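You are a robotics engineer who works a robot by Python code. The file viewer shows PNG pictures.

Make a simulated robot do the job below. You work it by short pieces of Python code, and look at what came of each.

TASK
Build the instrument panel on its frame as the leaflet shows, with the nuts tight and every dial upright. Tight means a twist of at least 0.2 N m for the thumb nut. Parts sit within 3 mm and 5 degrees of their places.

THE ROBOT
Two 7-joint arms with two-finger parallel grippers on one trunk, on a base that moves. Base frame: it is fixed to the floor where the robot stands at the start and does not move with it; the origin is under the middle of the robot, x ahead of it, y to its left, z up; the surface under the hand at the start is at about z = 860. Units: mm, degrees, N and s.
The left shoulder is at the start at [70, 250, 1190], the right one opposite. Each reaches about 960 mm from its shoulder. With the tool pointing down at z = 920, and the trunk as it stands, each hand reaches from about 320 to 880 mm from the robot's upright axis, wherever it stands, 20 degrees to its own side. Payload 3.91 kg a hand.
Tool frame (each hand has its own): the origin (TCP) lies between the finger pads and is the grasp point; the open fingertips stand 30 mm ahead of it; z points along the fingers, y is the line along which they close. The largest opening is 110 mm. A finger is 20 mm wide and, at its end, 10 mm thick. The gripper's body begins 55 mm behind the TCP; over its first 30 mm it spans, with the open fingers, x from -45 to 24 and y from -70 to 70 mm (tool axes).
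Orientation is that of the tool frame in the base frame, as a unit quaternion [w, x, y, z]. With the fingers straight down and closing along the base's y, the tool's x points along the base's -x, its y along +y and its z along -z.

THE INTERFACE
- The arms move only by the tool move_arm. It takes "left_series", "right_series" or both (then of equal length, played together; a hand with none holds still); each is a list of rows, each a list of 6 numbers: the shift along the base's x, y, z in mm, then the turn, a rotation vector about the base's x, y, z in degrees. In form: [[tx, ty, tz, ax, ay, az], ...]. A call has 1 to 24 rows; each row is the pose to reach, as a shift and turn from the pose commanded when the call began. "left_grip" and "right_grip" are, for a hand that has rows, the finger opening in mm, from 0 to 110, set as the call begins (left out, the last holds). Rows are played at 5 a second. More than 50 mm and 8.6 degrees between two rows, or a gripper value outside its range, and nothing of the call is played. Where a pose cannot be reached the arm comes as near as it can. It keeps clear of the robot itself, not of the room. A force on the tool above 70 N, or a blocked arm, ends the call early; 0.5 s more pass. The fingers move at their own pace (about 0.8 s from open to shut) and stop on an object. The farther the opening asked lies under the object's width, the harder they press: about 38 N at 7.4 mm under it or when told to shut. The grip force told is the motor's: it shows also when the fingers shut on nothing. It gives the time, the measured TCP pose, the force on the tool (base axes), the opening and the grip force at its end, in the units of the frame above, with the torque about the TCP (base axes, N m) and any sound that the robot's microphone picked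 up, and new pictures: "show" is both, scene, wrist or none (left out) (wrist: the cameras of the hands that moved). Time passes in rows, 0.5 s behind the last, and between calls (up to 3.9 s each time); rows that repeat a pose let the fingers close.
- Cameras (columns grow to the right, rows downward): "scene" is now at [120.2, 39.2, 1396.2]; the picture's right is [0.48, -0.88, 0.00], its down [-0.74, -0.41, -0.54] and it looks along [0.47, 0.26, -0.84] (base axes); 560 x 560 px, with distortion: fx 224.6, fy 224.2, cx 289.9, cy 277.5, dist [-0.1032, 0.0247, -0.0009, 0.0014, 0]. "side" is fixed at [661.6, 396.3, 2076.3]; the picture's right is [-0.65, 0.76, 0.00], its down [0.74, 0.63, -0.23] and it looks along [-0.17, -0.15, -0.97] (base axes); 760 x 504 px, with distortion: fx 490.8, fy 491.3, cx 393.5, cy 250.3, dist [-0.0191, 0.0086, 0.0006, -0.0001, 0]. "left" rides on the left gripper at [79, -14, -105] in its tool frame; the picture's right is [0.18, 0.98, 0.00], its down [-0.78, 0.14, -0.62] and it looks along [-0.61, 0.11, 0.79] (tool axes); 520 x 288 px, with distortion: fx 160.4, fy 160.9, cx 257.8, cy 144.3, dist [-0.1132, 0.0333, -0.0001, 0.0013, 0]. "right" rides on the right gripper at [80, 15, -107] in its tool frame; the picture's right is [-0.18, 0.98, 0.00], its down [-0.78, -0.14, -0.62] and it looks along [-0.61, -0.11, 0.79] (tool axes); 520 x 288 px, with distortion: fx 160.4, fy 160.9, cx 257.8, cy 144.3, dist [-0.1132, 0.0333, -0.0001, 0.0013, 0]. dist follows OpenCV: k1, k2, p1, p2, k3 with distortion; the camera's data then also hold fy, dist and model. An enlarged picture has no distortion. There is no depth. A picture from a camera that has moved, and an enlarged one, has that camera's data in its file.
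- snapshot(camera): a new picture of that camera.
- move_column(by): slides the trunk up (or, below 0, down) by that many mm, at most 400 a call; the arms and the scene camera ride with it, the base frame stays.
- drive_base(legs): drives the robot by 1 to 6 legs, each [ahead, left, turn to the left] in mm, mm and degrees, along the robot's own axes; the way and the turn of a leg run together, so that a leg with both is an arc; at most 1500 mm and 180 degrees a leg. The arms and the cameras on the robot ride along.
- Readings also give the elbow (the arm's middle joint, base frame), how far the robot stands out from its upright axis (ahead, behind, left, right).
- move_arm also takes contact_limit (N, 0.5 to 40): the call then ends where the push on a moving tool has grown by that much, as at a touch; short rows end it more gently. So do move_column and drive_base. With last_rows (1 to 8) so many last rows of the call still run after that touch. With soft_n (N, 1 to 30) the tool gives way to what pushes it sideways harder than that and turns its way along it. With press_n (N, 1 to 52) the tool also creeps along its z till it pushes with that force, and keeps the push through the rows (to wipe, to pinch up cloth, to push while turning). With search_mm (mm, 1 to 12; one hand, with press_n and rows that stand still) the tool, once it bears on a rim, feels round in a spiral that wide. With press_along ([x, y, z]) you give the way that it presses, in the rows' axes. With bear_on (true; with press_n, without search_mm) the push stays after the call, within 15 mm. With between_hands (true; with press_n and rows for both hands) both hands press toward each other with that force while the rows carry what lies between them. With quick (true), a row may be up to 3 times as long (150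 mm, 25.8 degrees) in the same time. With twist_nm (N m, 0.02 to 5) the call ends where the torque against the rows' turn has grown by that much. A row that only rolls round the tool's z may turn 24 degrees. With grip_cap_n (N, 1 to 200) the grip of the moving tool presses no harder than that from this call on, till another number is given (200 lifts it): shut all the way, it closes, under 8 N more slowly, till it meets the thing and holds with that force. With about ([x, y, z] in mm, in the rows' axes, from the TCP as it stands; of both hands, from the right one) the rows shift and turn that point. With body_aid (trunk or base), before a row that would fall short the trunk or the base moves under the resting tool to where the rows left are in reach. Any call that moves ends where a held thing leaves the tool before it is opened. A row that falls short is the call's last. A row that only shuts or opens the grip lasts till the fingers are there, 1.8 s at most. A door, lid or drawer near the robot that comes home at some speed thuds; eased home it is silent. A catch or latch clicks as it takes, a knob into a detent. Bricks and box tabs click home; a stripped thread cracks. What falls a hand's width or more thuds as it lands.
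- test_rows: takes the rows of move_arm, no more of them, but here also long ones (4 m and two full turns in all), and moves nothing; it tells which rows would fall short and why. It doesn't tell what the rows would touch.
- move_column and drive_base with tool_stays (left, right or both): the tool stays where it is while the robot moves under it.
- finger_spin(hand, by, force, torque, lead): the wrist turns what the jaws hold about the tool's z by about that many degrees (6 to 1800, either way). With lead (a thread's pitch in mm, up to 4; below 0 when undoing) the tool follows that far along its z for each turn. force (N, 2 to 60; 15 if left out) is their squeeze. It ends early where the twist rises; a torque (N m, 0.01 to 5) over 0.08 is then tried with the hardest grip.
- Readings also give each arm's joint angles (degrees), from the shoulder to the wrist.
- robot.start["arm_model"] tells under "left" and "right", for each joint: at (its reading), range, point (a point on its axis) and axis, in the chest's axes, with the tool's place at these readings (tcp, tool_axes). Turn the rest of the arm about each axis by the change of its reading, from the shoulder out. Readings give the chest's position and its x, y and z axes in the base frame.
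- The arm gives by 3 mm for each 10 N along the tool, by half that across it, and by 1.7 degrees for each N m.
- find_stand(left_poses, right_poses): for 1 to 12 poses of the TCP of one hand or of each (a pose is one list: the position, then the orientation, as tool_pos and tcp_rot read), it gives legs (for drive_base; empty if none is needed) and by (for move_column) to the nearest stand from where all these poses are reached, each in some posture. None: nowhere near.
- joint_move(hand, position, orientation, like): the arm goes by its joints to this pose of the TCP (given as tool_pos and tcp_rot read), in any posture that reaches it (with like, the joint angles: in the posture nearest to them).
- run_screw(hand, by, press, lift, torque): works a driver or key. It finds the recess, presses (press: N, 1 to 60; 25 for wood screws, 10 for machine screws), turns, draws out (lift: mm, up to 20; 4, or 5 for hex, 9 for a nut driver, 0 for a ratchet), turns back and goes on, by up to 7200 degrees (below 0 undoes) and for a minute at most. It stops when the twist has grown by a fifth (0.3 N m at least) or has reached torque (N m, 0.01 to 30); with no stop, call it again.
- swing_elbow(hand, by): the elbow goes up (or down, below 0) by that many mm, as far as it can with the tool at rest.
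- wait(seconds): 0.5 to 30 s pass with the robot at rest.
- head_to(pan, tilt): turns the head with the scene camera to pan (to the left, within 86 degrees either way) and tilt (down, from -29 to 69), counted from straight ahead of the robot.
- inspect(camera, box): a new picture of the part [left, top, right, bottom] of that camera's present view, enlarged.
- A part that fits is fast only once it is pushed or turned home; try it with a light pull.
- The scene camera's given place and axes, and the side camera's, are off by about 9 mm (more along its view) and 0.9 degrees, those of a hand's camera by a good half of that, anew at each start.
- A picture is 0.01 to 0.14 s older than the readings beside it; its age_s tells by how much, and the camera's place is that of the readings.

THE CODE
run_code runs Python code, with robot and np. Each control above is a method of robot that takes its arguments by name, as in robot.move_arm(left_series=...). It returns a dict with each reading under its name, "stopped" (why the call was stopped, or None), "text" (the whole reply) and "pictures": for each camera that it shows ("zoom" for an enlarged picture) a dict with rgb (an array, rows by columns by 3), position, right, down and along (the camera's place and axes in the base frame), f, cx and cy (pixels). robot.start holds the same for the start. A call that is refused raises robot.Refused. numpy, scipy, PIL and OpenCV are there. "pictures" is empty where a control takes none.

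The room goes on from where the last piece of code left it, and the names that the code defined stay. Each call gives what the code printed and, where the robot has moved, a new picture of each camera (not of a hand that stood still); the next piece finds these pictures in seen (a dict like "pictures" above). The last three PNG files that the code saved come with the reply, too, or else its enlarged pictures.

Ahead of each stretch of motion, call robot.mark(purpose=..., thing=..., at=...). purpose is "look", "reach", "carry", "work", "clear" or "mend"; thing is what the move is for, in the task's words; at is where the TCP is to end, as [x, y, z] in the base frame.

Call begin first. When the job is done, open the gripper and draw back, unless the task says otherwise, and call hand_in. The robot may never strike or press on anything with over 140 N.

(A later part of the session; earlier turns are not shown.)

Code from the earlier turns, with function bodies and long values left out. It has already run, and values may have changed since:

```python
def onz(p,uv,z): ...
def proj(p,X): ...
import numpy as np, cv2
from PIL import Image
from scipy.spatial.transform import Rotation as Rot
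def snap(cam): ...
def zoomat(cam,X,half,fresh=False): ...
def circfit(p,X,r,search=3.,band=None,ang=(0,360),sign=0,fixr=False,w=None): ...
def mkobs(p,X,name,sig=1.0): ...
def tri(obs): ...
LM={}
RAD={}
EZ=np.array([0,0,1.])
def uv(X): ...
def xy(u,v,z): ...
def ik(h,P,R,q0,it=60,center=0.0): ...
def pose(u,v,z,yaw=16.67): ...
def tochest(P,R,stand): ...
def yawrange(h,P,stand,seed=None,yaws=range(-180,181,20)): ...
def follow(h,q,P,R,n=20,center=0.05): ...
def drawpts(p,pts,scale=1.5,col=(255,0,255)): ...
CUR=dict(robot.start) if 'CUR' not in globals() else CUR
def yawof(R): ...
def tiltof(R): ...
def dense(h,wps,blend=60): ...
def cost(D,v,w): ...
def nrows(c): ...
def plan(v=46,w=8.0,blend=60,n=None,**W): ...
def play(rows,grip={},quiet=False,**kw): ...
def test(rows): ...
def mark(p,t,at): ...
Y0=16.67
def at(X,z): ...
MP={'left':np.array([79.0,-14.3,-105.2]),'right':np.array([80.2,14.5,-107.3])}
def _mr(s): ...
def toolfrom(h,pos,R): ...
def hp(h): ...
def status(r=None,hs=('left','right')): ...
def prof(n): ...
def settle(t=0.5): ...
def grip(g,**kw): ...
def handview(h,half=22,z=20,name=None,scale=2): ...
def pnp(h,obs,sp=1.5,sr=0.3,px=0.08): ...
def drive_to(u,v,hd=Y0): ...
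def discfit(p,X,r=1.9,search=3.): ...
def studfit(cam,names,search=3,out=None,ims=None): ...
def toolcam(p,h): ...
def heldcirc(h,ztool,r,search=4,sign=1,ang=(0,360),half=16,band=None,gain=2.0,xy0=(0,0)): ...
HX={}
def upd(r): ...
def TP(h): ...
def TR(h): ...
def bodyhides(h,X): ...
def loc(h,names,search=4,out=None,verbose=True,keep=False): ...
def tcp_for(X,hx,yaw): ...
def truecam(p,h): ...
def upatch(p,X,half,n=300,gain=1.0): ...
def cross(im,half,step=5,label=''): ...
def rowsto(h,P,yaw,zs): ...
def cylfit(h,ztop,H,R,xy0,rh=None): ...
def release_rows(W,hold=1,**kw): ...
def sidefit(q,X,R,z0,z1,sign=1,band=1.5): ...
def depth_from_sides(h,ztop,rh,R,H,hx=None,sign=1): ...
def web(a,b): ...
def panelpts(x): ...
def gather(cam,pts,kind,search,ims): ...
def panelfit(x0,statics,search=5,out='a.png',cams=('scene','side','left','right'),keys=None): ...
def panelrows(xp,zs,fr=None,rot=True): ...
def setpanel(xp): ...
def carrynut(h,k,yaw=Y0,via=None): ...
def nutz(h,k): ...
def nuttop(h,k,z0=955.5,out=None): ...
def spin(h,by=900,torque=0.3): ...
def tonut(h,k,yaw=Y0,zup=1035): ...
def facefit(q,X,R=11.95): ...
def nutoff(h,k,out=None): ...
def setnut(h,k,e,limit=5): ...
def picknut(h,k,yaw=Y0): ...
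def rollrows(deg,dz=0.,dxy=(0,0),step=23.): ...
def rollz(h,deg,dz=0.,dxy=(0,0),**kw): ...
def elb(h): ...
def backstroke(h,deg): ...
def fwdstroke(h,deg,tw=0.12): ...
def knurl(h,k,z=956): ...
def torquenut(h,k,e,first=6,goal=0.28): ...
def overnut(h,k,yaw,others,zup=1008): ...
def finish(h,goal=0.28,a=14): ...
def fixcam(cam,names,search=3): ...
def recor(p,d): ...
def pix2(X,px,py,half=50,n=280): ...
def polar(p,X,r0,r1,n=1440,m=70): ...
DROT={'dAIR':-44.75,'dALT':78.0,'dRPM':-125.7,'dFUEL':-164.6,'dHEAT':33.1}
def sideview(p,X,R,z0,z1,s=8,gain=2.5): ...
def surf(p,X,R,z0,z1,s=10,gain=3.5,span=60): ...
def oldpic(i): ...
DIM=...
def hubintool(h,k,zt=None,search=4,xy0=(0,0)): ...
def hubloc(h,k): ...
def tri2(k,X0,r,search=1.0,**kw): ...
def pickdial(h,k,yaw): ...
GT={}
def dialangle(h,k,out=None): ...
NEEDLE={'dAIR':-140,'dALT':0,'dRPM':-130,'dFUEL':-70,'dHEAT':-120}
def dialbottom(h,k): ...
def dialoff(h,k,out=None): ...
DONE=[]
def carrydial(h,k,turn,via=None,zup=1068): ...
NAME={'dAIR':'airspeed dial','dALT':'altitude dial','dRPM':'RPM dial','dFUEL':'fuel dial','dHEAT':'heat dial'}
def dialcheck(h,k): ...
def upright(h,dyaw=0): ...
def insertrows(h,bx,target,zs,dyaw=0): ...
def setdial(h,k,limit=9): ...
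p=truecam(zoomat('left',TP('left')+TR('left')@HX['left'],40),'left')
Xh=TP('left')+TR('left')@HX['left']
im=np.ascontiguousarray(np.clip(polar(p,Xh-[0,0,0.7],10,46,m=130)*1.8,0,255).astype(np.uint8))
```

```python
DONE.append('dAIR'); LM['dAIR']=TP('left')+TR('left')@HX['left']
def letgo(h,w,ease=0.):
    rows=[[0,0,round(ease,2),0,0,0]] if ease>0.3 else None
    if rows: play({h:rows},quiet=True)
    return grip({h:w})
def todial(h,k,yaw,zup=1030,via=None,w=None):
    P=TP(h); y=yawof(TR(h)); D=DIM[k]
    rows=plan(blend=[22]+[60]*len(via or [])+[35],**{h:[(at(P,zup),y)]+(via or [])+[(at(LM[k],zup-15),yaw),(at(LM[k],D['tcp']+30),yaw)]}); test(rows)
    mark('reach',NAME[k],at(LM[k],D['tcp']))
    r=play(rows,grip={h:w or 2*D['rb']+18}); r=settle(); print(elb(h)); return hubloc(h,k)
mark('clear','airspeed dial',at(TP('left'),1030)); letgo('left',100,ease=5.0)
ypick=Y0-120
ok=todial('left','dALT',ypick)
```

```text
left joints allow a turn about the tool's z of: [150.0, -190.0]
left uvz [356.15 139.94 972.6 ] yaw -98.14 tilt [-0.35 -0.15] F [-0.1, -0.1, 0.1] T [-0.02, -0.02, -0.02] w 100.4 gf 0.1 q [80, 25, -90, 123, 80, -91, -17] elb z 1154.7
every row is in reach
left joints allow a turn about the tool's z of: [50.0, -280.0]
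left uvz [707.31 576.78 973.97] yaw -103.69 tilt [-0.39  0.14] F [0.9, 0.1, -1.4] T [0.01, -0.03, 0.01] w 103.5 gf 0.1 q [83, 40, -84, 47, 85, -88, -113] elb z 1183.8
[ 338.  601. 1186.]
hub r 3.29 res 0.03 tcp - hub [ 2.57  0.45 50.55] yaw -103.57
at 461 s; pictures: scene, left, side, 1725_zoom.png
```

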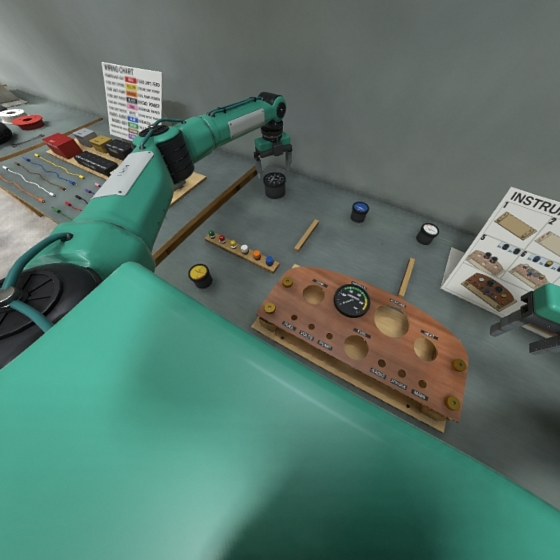

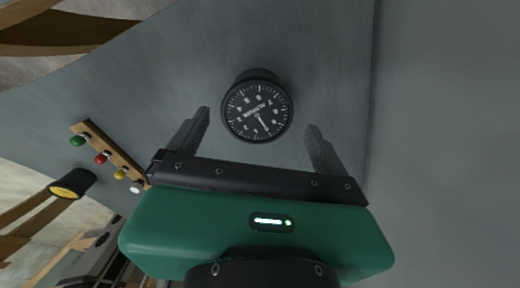

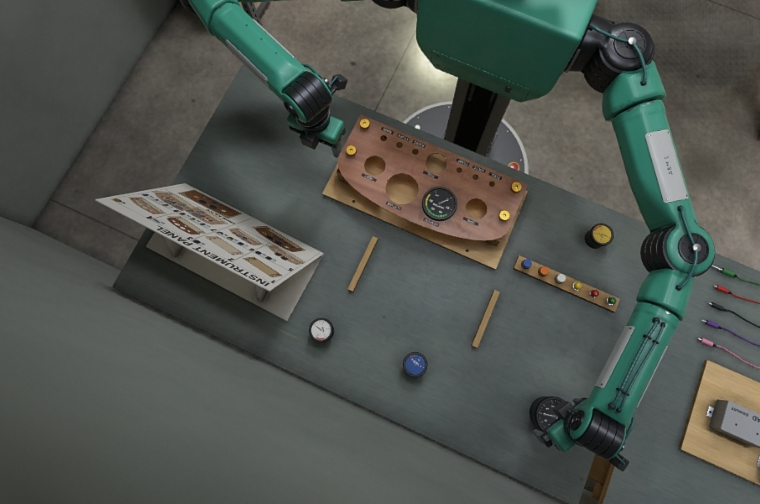

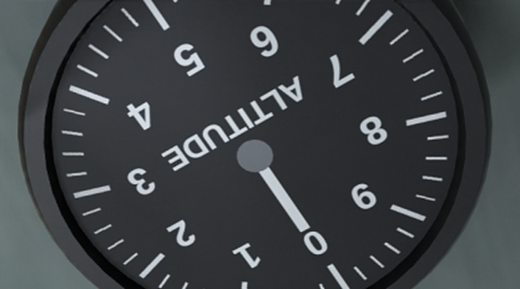

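```python
if pickdial('left','dALT',ypick):
    e,up=carrydial('left','dALT',DROT['dALT']); handview('left',55,50,'a.png')
sd=snap('side'); sc=snap('scene')
def tripx(a,b): return tri([mkobs(sd,onz(sd,a,900)[0],'x'),mkobs(sc,onz(sc,b,900)[0],'x')])
p=zoomat('scene',xy(680,-120,1000),170); Image.fromarray(p['rgb']).save('b.png')
print(sc['rgb'].shape)
```

```text
left joints allow a turn about the tool's z of: [60.0, -280.0]
left uvz [703.18 574.56 946.26] yaw -103.22 tilt [-0.11  0.08] F [0.0, 0.0, -0.4] T [0.03, 0.0, 0.04] w 103.5 gf 0.0 q [80, 40, -83, 48, 84, -85, -112] elb z 1171.9
hub r 3.29 res 0.02 tcp - hub [-1.38 -0.65 23.49] yaw -103.15
left joints allow a turn about the tool's z of: [60.0, -280.0]
left uvz [703.97 574.82 946.  ] yaw -103.26 tilt [-0.07  0.06] F [0.0, -0.7, 0.6] T [-0.03, -0.03, 0.02] w 84.6 gf 35.2 q [80, 41, -83, 48, 84, -85, -112] elb z 1168.1
[23.49 24.   23.6  23.5 ]
hub in tool [ 1.93 -0.06 23.65] 3.282 0.017
every row is in reach
left joints allow a turn about the tool's z of: [230.0, -110.0]
left uvz [ 358.49   40.86 1032.83] yaw -25.63 tilt [0.25 0.06] F [0.0, -0.3, -2.4] T [0.02, 0.0, 0.0] w 84.6 gf 35.3 q [86, 10, -87, 112, 88, -94, 60] elb z 1200.5
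[ 412.  404. 1200.]
left true uvz [ 358.47   41.03 1033.32] yaw -25.72 tilt [0.35 0.09] corr [-0.07  0.19  0.58  0.08  0.02 -0.09] maxres 0.04 ['qB2', 'qB3', 'qHEAT']
hub now [ 1.83 -0.05 23.65] bottom - hole [-0.72  2.06  6.39] hub - hole [-0.71  1.57 69.88] dial turned by -1.50
(560, 560, 3)
at 470 s; pictures: scene, left, side, a.png, b.png
```

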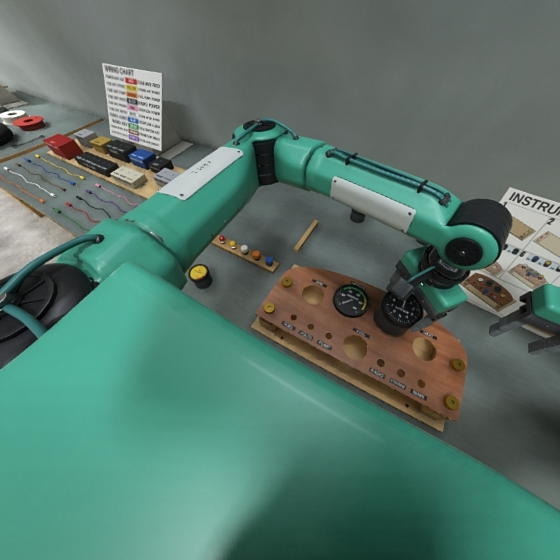

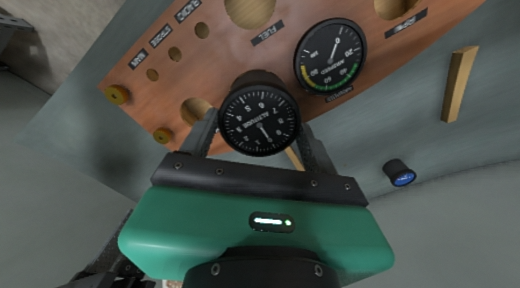

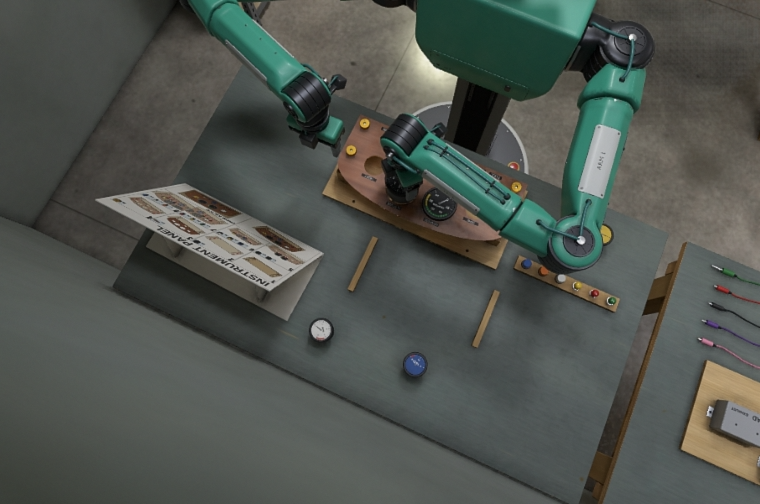

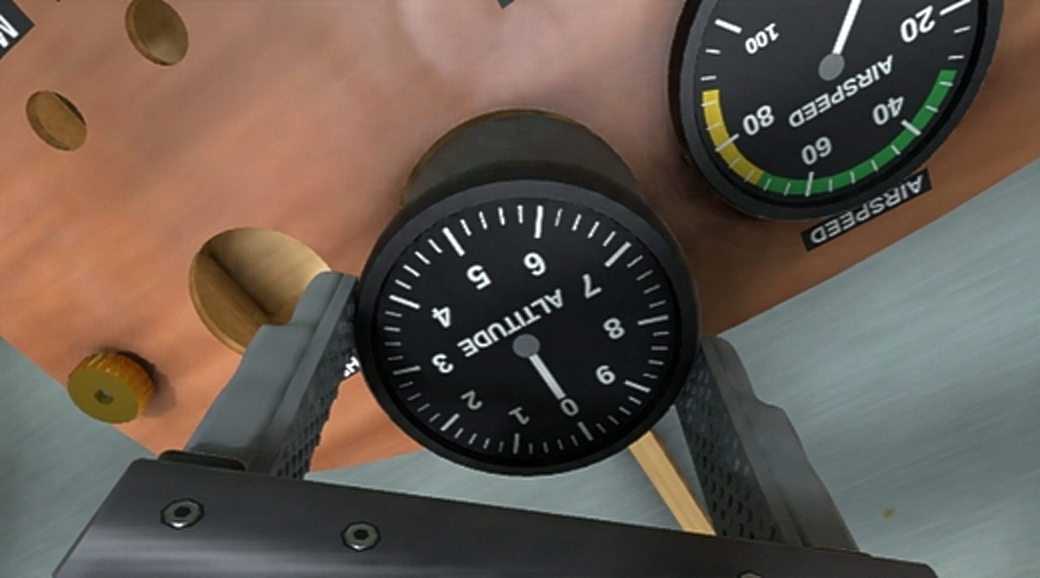

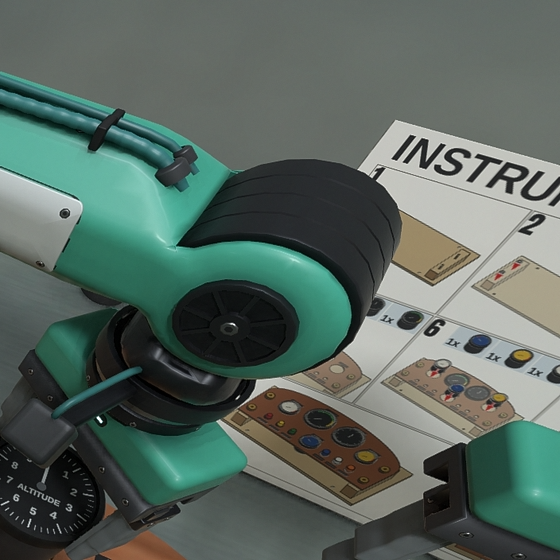

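```python
def rimcheck(h,k):
    D=DIM[k]; B=TP(h)+TR(h)@dialbottom(h,k)
    p=truecam(zoomat(h,B,D['r']+6),h); dd=p['position']-B; a0=np.degrees(np.arctan2(dd[1],dd[0]))
    X,r2,res,E=circfit(p,B+[0,0,1.5],D['r'],search=0,band=1.6,sign=0,ang=(a0-38,a0+38),fixr=True)
    dd=at(dd,0)/np.linalg.norm(dd[:2]); print(' rim: toward camera',round((X-B)@dd,2),'across',round((X-B)@np.cross(EZ,dd),2),round(res,2))
    return (X-B)@dd,(X-B)@np.cross(EZ,dd)
a,b=rimcheck('left','dALT')
if abs(a+0.48)<0.8 and abs(b)<0.6:
    e,up=setdial('left','dALT'); handview('left',55,30,'a.png')
```

```text
rim: toward camera 0.68 across 1.47 0.08
at 470 s; pictures: 1753_zoom.png
```

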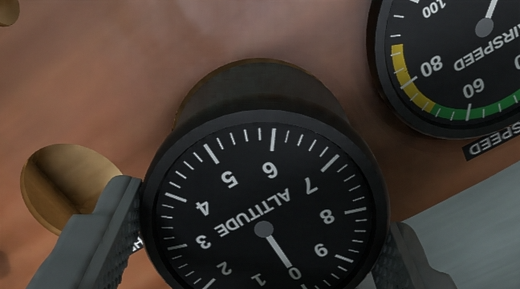

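```python
def rimview(h,k,name='a.png'):
    D=DIM[k]; B=TP(h)+TR(h)@dialbottom(h,k); c=TP(h)+TR(h)@MP[h]; dd=at(c-B,0); dd/=np.linalg.norm(dd)
    p=truecam(zoomat(h,B+dd*D['r']*0.8,D['r']*0.6),h); t=np.radians(np.arange(0,360,6)); U=np.c_[np.cos(t),np.sin(t),0*t]
    im=drawpts(p,B+[0,0,2.5]+D['r']*U,2.5); im=np.clip(im*2.2,0,255).astype(np.uint8)
    for X in LM['q'+k[1:]]+RAD['q'+k[1:]]*U:
        u=(proj(p,X)[0]+.5)*2.5-.5; cv2.circle(im,tuple(int(round(a)) for a in u),2,(0,255,255),-1)
    Image.fromarray(im).save(name)
rimview('left','dALT')
```

```text
at 470 s; pictures: a.png
```

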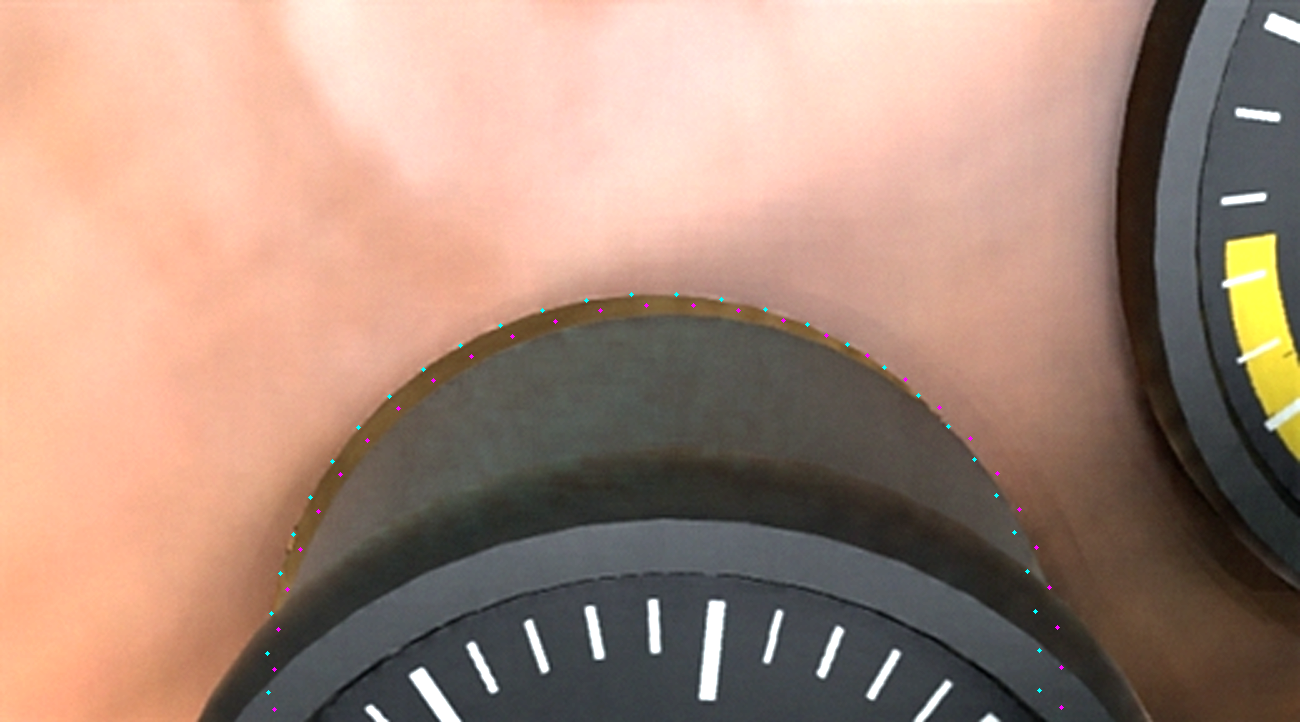

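```python
HX['left']=HX['left']+[-0.4,0,0.5]; GT['left']=GT['left']+np.array([-0.3/63,0,0]); GT['left']/=np.linalg.norm(GT['left'])
e,up=setdial('left','dALT'); handview('left',55,30,'a.png')
```

```text
STOPPED: stopped in row 20 (left hand): the force on the tool changed by as much as was asked; the commanded pose now lies on the row's line, as far along as the tool got
left joints allow a turn about the tool's z of: [230.0, -120.0] | heard: snap | stopped in row 20 (left hand): the force on the tool changed by as much as was asked; the commanded pose now lies on the row's line, as far along as the tool got
left uvz [359.96  40.21 972.59] yaw -25.79 tilt [0.09 0.35] F [-2.8, 0.4, -1.2] T [0.03, 0.0, 0.07] w 84.6 gf 35.0 q [81, 10, -91, 111, 81, -90, 59] elb z 1164.6
left true uvz [358.7   40.22 973.72] yaw -25.80 tilt [0.07 0.49] corr [-0.95 -0.29  1.31 -0.03  0.14 -0.01] maxres 0.08 ['tFR', 'tNR', 'qB1', 'qB2', 'qB3', 'qHEAT']
hub now [ 1.56  0.01 24.15] bottom - hole [ -0.69   0.54 -53.71] hub - hole [-0.38  0.42  9.79] dial turned by -0.83
at 474 s; pictures: scene, left, side, a.png
```

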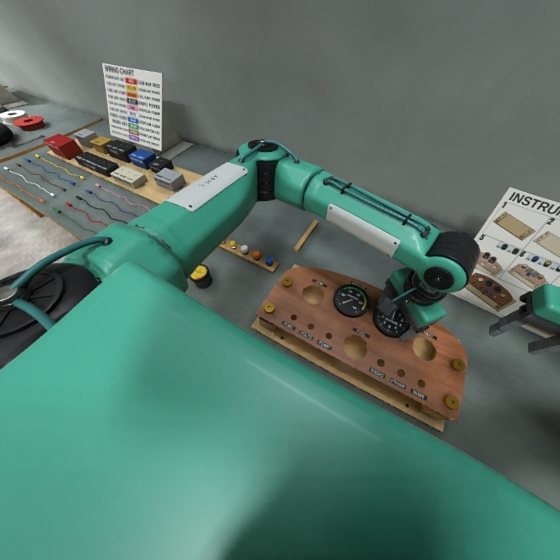

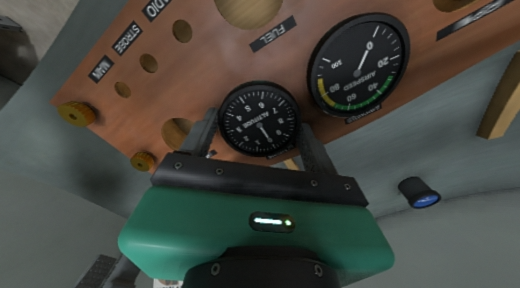

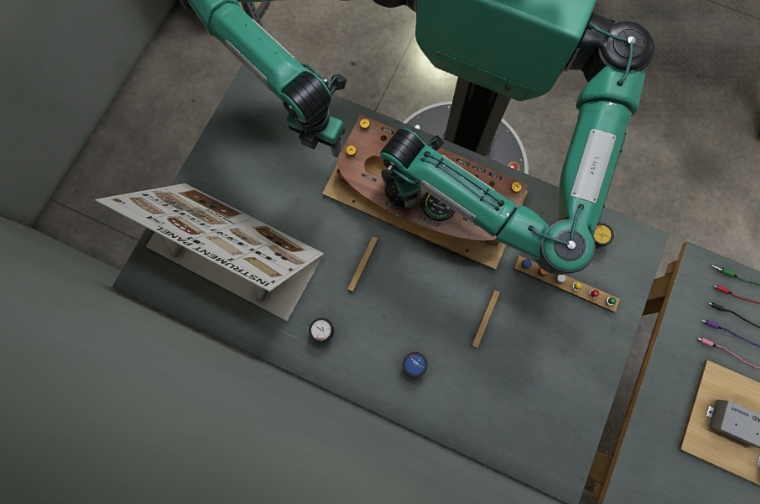

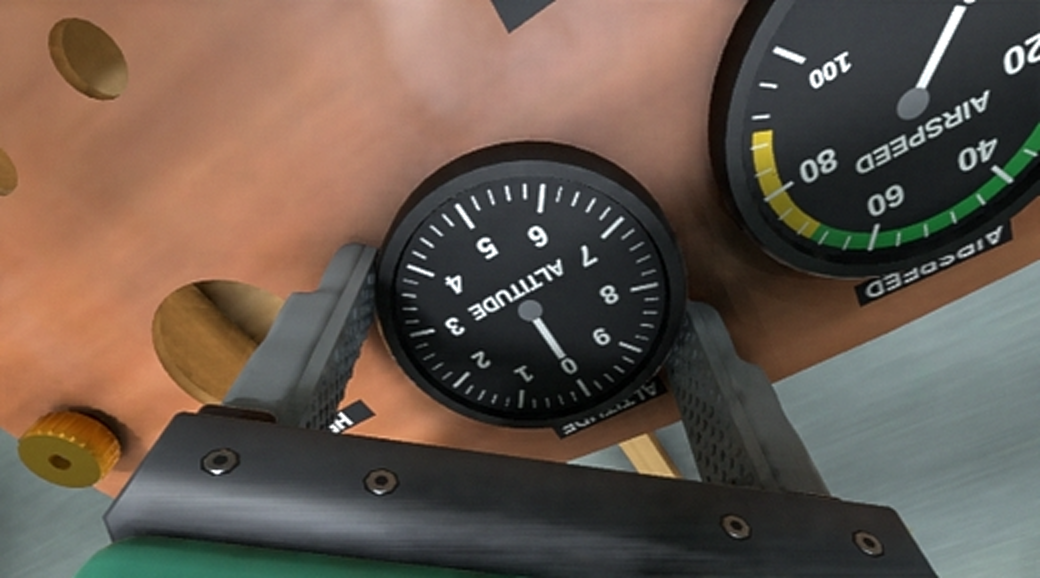

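```python
mark('work','altitude dial',TP('left'))
z0=TP('left')[2]
r=play({'left':[[0,0,z,0,0,0] for z in(1,2,2.5,2.5,2.5)]}); print(CUR.get('left_mean force'))
e,up=dialoff('left','dALT'); print('rose',TP('left')[2]-z0)
```

```text
left joints allow a turn about the tool's z of: [230.0, -120.0]
left uvz [360.03  40.22 972.68] yaw -25.79 tilt [0.11 0.43] F [-4.2, 0.9, -5.5] T [0.31, -0.06, -0.04] w 84.6 gf 34.4 q [81, 10, -91, 111, 81, -91, 59] elb z 1165.1
[-3.82, 1.39, -5.16]
left true uvz [358.62  40.12 973.32] yaw -25.78 tilt [-0.02  0.5 ] corr [-1.19 -0.27  0.69 -0.13  0.07  0.  ] maxres 0.09 ['tFR', 'tNR', 'qB1', 'qB2', 'qB3', 'qHEAT']
hub now [ 1.56  0.01 24.15] bottom - hole [ -0.81   0.33 -54.11] hub - hole [-0.47  0.3   9.39] dial turned by -0.81
rose -0.3966131485956339
at 476 s; pictures: scene, side, 1778_zoom.png, 1779_zoom.png, 1780_zoom.png
```

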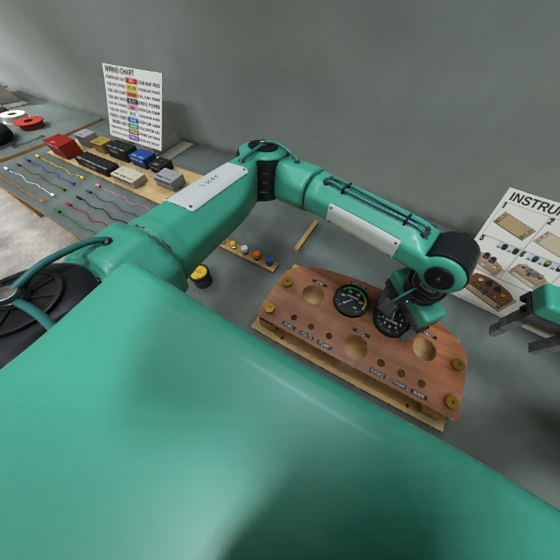

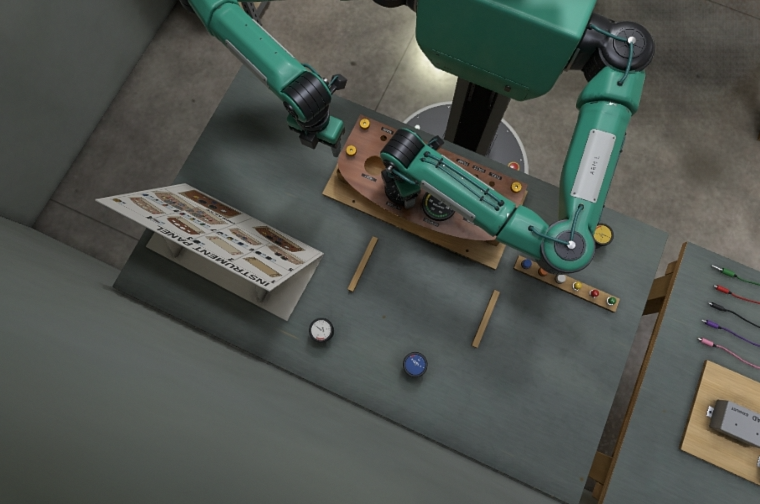

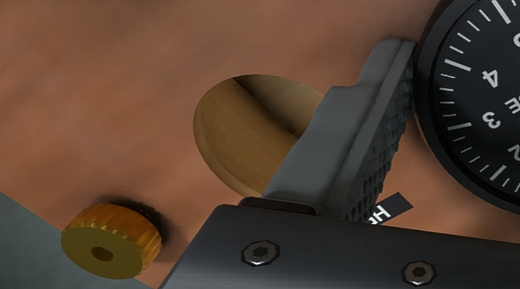

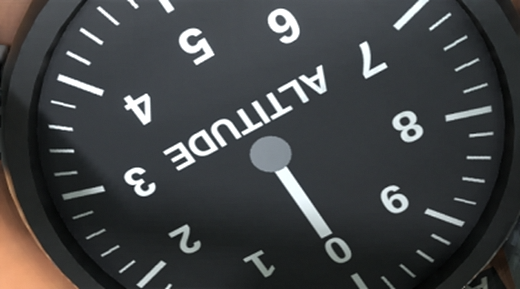

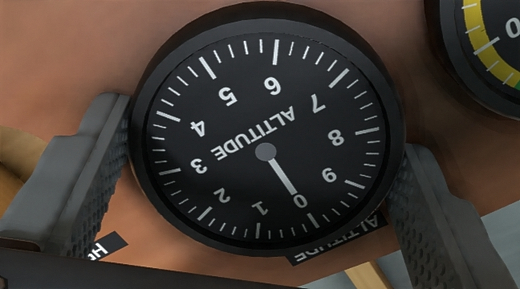

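```python
import inspect as _ins, types
fs=[k for k,v in globals().items() if isinstance(v,types.FunctionType)]
print(fs)
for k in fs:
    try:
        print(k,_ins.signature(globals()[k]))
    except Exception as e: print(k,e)
print(DONE, DROT, DIM, NAME, NEEDLE)
print({k:np.round(uv(v),1) for k,v in LM.items()})
print(CUR.keys())
```

```text
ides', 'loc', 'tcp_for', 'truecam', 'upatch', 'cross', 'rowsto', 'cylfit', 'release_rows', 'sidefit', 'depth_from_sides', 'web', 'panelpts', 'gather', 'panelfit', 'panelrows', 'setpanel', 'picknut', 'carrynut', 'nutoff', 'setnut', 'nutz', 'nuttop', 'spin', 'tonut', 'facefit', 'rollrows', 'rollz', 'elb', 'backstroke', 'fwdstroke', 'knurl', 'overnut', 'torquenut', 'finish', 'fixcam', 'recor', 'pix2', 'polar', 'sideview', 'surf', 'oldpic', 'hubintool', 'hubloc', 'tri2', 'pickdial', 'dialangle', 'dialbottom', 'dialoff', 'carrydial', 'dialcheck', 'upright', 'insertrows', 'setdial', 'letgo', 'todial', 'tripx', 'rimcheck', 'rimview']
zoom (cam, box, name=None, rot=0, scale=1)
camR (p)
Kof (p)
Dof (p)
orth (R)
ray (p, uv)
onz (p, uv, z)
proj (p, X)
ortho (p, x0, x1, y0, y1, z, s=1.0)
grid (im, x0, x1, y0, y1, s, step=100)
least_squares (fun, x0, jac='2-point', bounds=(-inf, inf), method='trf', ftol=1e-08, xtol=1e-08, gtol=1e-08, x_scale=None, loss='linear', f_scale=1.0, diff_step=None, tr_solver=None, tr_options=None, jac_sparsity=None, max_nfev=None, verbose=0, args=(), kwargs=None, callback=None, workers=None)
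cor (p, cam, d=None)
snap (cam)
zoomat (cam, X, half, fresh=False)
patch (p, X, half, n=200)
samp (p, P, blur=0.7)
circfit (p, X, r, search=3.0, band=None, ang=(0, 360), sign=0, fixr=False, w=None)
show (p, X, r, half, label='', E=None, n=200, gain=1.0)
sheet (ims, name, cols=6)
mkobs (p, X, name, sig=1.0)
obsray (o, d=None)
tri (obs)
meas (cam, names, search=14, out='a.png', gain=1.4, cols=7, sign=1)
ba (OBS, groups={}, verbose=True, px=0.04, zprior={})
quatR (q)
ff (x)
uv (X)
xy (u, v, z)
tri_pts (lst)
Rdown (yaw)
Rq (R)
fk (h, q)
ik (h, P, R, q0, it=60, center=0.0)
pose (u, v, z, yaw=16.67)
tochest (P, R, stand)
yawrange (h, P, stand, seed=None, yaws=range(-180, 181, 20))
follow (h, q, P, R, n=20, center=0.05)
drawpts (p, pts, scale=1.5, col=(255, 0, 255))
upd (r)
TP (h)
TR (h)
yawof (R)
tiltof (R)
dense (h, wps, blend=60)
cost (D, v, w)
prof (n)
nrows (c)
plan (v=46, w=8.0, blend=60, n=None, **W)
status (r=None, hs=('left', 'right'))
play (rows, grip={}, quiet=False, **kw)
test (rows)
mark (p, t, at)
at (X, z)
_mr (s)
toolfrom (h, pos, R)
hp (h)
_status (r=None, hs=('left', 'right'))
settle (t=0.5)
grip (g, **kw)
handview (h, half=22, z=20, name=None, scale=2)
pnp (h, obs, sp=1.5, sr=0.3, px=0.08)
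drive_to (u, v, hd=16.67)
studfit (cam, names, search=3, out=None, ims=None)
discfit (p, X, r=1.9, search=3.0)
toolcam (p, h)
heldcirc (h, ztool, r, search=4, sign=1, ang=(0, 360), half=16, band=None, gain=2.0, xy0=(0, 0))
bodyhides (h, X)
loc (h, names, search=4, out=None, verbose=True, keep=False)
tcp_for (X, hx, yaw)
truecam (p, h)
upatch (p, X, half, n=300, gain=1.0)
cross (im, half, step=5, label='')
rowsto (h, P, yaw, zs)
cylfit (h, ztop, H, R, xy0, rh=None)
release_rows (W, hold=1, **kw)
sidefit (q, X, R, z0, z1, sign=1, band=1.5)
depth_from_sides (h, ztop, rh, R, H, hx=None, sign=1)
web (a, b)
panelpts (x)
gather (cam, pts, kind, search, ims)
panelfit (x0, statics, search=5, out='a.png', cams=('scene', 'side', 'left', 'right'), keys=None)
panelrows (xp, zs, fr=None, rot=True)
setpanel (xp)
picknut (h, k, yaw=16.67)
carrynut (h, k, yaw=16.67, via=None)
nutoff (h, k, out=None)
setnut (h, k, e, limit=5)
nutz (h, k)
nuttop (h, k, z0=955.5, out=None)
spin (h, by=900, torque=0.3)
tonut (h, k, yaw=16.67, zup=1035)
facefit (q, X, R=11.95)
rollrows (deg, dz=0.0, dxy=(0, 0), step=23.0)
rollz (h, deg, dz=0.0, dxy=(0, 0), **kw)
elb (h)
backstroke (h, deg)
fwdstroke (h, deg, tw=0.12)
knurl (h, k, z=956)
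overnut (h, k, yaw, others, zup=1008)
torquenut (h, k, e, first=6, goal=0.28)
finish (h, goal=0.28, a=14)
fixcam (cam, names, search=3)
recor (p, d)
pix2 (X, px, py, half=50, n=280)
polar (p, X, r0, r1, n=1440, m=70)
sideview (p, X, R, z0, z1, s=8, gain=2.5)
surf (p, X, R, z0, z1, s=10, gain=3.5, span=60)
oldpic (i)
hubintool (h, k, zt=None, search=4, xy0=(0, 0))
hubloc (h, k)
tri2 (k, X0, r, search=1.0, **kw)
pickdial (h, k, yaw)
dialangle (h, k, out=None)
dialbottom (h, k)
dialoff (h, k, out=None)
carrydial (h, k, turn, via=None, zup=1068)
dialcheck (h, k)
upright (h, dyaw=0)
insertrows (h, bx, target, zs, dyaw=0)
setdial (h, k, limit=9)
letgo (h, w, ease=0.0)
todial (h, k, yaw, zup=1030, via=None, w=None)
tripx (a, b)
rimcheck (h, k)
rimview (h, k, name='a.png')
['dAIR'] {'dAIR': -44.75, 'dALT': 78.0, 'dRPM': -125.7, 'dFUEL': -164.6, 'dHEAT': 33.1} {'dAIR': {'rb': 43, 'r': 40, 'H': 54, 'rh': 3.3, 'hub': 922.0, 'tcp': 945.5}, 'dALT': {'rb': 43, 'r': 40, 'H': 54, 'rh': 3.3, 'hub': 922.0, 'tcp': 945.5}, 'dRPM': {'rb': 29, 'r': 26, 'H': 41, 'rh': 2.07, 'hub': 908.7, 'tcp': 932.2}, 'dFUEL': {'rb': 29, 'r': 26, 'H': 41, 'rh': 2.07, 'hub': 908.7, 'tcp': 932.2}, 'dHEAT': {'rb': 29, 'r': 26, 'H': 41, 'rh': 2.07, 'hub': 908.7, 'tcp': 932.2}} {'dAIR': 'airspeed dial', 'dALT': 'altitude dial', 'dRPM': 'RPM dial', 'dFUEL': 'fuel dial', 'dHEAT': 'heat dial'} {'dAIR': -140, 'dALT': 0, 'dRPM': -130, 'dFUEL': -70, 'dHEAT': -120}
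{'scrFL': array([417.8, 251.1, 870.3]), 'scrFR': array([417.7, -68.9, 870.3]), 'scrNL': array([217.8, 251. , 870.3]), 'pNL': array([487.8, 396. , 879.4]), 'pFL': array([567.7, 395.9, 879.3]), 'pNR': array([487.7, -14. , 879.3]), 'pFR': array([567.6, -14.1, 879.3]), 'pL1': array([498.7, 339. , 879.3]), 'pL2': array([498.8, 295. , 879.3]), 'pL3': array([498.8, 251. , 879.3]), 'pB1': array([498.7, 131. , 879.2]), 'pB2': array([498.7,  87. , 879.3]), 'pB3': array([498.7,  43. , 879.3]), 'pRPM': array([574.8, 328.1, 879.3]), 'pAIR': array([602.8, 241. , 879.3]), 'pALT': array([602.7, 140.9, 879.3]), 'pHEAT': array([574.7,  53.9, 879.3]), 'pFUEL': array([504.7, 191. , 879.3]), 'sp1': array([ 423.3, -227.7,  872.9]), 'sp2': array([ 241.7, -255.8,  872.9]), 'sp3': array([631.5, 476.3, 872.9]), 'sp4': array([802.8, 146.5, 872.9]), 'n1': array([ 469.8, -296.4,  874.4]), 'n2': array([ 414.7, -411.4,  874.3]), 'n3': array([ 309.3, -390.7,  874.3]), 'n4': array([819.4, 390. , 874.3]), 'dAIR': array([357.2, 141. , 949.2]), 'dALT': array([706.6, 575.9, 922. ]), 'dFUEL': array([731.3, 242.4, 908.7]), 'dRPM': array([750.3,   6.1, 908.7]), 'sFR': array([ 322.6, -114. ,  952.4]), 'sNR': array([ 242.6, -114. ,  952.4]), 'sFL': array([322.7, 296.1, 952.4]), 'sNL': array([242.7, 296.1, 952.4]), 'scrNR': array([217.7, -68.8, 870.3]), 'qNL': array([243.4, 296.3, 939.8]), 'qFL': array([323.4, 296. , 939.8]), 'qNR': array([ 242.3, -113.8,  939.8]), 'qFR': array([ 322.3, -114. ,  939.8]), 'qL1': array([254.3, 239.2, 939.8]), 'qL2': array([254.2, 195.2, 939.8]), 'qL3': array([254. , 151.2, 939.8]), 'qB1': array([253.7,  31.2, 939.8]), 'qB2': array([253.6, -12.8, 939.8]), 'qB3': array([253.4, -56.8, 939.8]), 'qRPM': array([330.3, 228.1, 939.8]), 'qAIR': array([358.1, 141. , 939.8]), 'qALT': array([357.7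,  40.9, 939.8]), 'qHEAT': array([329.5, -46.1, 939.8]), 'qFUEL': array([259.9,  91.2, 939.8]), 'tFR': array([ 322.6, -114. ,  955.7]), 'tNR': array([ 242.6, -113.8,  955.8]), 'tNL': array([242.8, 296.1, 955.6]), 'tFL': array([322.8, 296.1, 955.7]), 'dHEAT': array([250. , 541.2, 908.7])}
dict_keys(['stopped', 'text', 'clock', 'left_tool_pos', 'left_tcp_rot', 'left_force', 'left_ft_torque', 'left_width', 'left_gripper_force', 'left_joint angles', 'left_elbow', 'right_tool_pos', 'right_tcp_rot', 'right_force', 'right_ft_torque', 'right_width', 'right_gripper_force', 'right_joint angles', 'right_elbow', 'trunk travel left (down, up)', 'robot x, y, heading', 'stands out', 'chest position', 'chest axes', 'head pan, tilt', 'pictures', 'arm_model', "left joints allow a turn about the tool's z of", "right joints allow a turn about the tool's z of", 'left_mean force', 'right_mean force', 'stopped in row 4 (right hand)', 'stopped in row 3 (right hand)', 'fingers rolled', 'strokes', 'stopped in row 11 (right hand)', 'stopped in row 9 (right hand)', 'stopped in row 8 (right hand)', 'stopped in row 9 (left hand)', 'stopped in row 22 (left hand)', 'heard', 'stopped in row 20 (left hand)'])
at 476 s; pictures: none, as the robot has not moved
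```

```python
import dis
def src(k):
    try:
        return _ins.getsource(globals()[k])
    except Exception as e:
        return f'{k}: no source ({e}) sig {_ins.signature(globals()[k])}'
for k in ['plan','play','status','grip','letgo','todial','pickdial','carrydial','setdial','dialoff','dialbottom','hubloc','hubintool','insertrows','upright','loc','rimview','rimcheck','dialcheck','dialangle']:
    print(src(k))
```

```text
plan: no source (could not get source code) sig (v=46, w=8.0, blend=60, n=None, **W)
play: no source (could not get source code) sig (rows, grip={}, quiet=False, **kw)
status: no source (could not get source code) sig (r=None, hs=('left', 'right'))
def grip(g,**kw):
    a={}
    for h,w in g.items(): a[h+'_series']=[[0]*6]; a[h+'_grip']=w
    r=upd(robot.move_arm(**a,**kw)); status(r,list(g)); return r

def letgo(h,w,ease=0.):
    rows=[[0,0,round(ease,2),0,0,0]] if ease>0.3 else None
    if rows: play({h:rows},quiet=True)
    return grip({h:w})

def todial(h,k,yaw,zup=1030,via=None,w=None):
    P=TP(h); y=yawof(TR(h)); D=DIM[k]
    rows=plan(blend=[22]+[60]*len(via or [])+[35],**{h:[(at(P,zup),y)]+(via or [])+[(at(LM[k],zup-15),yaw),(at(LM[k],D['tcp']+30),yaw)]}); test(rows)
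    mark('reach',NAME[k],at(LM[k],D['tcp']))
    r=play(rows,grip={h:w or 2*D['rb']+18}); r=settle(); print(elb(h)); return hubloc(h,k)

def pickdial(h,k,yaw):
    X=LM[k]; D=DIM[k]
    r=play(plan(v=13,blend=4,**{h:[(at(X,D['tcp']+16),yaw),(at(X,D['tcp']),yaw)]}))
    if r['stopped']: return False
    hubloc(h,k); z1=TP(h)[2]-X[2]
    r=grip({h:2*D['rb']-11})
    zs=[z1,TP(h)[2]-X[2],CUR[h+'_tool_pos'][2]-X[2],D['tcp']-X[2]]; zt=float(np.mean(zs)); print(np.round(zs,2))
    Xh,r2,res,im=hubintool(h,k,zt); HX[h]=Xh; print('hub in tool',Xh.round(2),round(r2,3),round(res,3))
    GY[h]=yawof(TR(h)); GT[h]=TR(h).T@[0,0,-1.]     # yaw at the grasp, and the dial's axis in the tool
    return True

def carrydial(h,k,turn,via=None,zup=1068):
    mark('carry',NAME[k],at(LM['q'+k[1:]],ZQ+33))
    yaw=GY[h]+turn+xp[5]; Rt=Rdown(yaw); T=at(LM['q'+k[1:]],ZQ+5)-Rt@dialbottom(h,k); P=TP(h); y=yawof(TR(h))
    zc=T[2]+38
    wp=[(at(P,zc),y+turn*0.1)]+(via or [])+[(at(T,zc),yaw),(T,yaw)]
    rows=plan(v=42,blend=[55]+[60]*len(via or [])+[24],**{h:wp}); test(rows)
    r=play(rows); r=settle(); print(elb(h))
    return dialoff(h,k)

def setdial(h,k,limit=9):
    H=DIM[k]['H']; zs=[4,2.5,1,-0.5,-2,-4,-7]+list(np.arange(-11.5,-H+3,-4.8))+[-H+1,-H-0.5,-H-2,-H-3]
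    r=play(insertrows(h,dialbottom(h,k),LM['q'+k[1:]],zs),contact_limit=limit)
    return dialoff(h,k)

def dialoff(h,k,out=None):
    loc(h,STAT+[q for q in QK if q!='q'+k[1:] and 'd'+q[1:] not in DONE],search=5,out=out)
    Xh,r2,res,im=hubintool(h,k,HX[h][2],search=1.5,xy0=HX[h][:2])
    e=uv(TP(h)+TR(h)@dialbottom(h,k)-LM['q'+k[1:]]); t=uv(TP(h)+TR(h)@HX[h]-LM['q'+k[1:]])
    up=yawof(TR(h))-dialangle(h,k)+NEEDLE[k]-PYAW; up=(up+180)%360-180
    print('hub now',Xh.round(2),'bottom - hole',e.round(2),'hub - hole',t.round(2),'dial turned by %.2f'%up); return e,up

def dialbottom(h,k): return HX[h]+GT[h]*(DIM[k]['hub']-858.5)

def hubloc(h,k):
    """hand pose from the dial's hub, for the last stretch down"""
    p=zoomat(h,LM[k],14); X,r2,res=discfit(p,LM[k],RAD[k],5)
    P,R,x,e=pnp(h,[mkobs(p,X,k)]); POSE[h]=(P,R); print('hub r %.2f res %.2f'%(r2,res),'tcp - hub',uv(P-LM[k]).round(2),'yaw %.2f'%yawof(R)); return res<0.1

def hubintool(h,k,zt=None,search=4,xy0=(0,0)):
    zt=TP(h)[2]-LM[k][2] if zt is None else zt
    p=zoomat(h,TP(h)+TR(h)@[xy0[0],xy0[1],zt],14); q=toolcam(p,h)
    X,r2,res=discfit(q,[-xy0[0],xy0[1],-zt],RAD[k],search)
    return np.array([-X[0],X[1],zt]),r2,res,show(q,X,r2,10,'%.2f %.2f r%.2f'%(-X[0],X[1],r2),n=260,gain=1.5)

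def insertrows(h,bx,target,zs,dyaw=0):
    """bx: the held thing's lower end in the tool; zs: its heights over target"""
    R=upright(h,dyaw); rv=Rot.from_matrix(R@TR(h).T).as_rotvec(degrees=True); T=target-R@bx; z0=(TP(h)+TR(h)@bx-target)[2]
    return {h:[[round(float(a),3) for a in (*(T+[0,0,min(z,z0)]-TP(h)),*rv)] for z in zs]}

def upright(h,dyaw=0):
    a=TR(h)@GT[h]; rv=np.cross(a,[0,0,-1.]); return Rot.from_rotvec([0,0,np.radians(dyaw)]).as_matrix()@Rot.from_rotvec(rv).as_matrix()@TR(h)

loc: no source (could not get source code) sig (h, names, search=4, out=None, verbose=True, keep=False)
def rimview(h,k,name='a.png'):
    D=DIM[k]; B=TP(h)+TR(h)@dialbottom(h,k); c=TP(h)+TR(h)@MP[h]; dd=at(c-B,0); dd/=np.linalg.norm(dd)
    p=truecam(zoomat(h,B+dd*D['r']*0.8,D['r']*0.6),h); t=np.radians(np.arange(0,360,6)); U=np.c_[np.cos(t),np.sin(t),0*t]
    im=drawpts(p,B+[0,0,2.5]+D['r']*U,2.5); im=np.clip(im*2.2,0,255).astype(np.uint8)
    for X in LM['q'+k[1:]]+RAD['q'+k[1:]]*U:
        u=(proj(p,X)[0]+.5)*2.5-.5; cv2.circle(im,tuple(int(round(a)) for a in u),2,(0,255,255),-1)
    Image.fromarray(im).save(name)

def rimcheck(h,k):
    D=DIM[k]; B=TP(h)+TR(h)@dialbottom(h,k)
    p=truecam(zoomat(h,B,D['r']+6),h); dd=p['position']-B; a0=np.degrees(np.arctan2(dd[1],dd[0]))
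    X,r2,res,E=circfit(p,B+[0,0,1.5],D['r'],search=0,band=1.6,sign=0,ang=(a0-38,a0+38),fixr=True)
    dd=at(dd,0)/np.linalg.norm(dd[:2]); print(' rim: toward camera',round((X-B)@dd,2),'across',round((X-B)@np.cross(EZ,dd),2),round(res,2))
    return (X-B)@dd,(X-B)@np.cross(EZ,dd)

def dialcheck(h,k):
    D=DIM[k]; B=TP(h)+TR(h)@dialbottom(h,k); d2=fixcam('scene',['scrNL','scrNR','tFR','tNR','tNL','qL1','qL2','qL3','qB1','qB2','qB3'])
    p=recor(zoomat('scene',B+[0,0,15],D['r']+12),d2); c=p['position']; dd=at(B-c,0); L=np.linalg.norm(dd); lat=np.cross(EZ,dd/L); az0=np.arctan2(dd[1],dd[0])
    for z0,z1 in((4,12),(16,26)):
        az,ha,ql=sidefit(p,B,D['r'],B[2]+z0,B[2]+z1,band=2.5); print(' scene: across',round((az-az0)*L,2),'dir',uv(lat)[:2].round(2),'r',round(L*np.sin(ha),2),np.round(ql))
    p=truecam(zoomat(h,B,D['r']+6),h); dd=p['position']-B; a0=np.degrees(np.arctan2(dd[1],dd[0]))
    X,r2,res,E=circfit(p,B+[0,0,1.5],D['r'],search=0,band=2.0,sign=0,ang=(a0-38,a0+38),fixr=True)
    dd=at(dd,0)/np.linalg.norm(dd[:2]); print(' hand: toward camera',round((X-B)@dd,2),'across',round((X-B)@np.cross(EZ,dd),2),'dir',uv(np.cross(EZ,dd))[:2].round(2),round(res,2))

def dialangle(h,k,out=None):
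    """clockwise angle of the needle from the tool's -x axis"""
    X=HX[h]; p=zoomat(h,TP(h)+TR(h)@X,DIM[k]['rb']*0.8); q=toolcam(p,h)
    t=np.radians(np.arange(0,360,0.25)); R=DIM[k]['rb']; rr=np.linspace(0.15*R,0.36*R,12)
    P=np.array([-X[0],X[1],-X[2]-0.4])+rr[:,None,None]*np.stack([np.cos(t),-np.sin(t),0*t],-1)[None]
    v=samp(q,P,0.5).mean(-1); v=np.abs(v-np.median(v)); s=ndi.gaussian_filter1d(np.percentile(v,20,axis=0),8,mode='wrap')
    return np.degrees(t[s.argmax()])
at 476 s; pictures: none, as the robot has not moved
```

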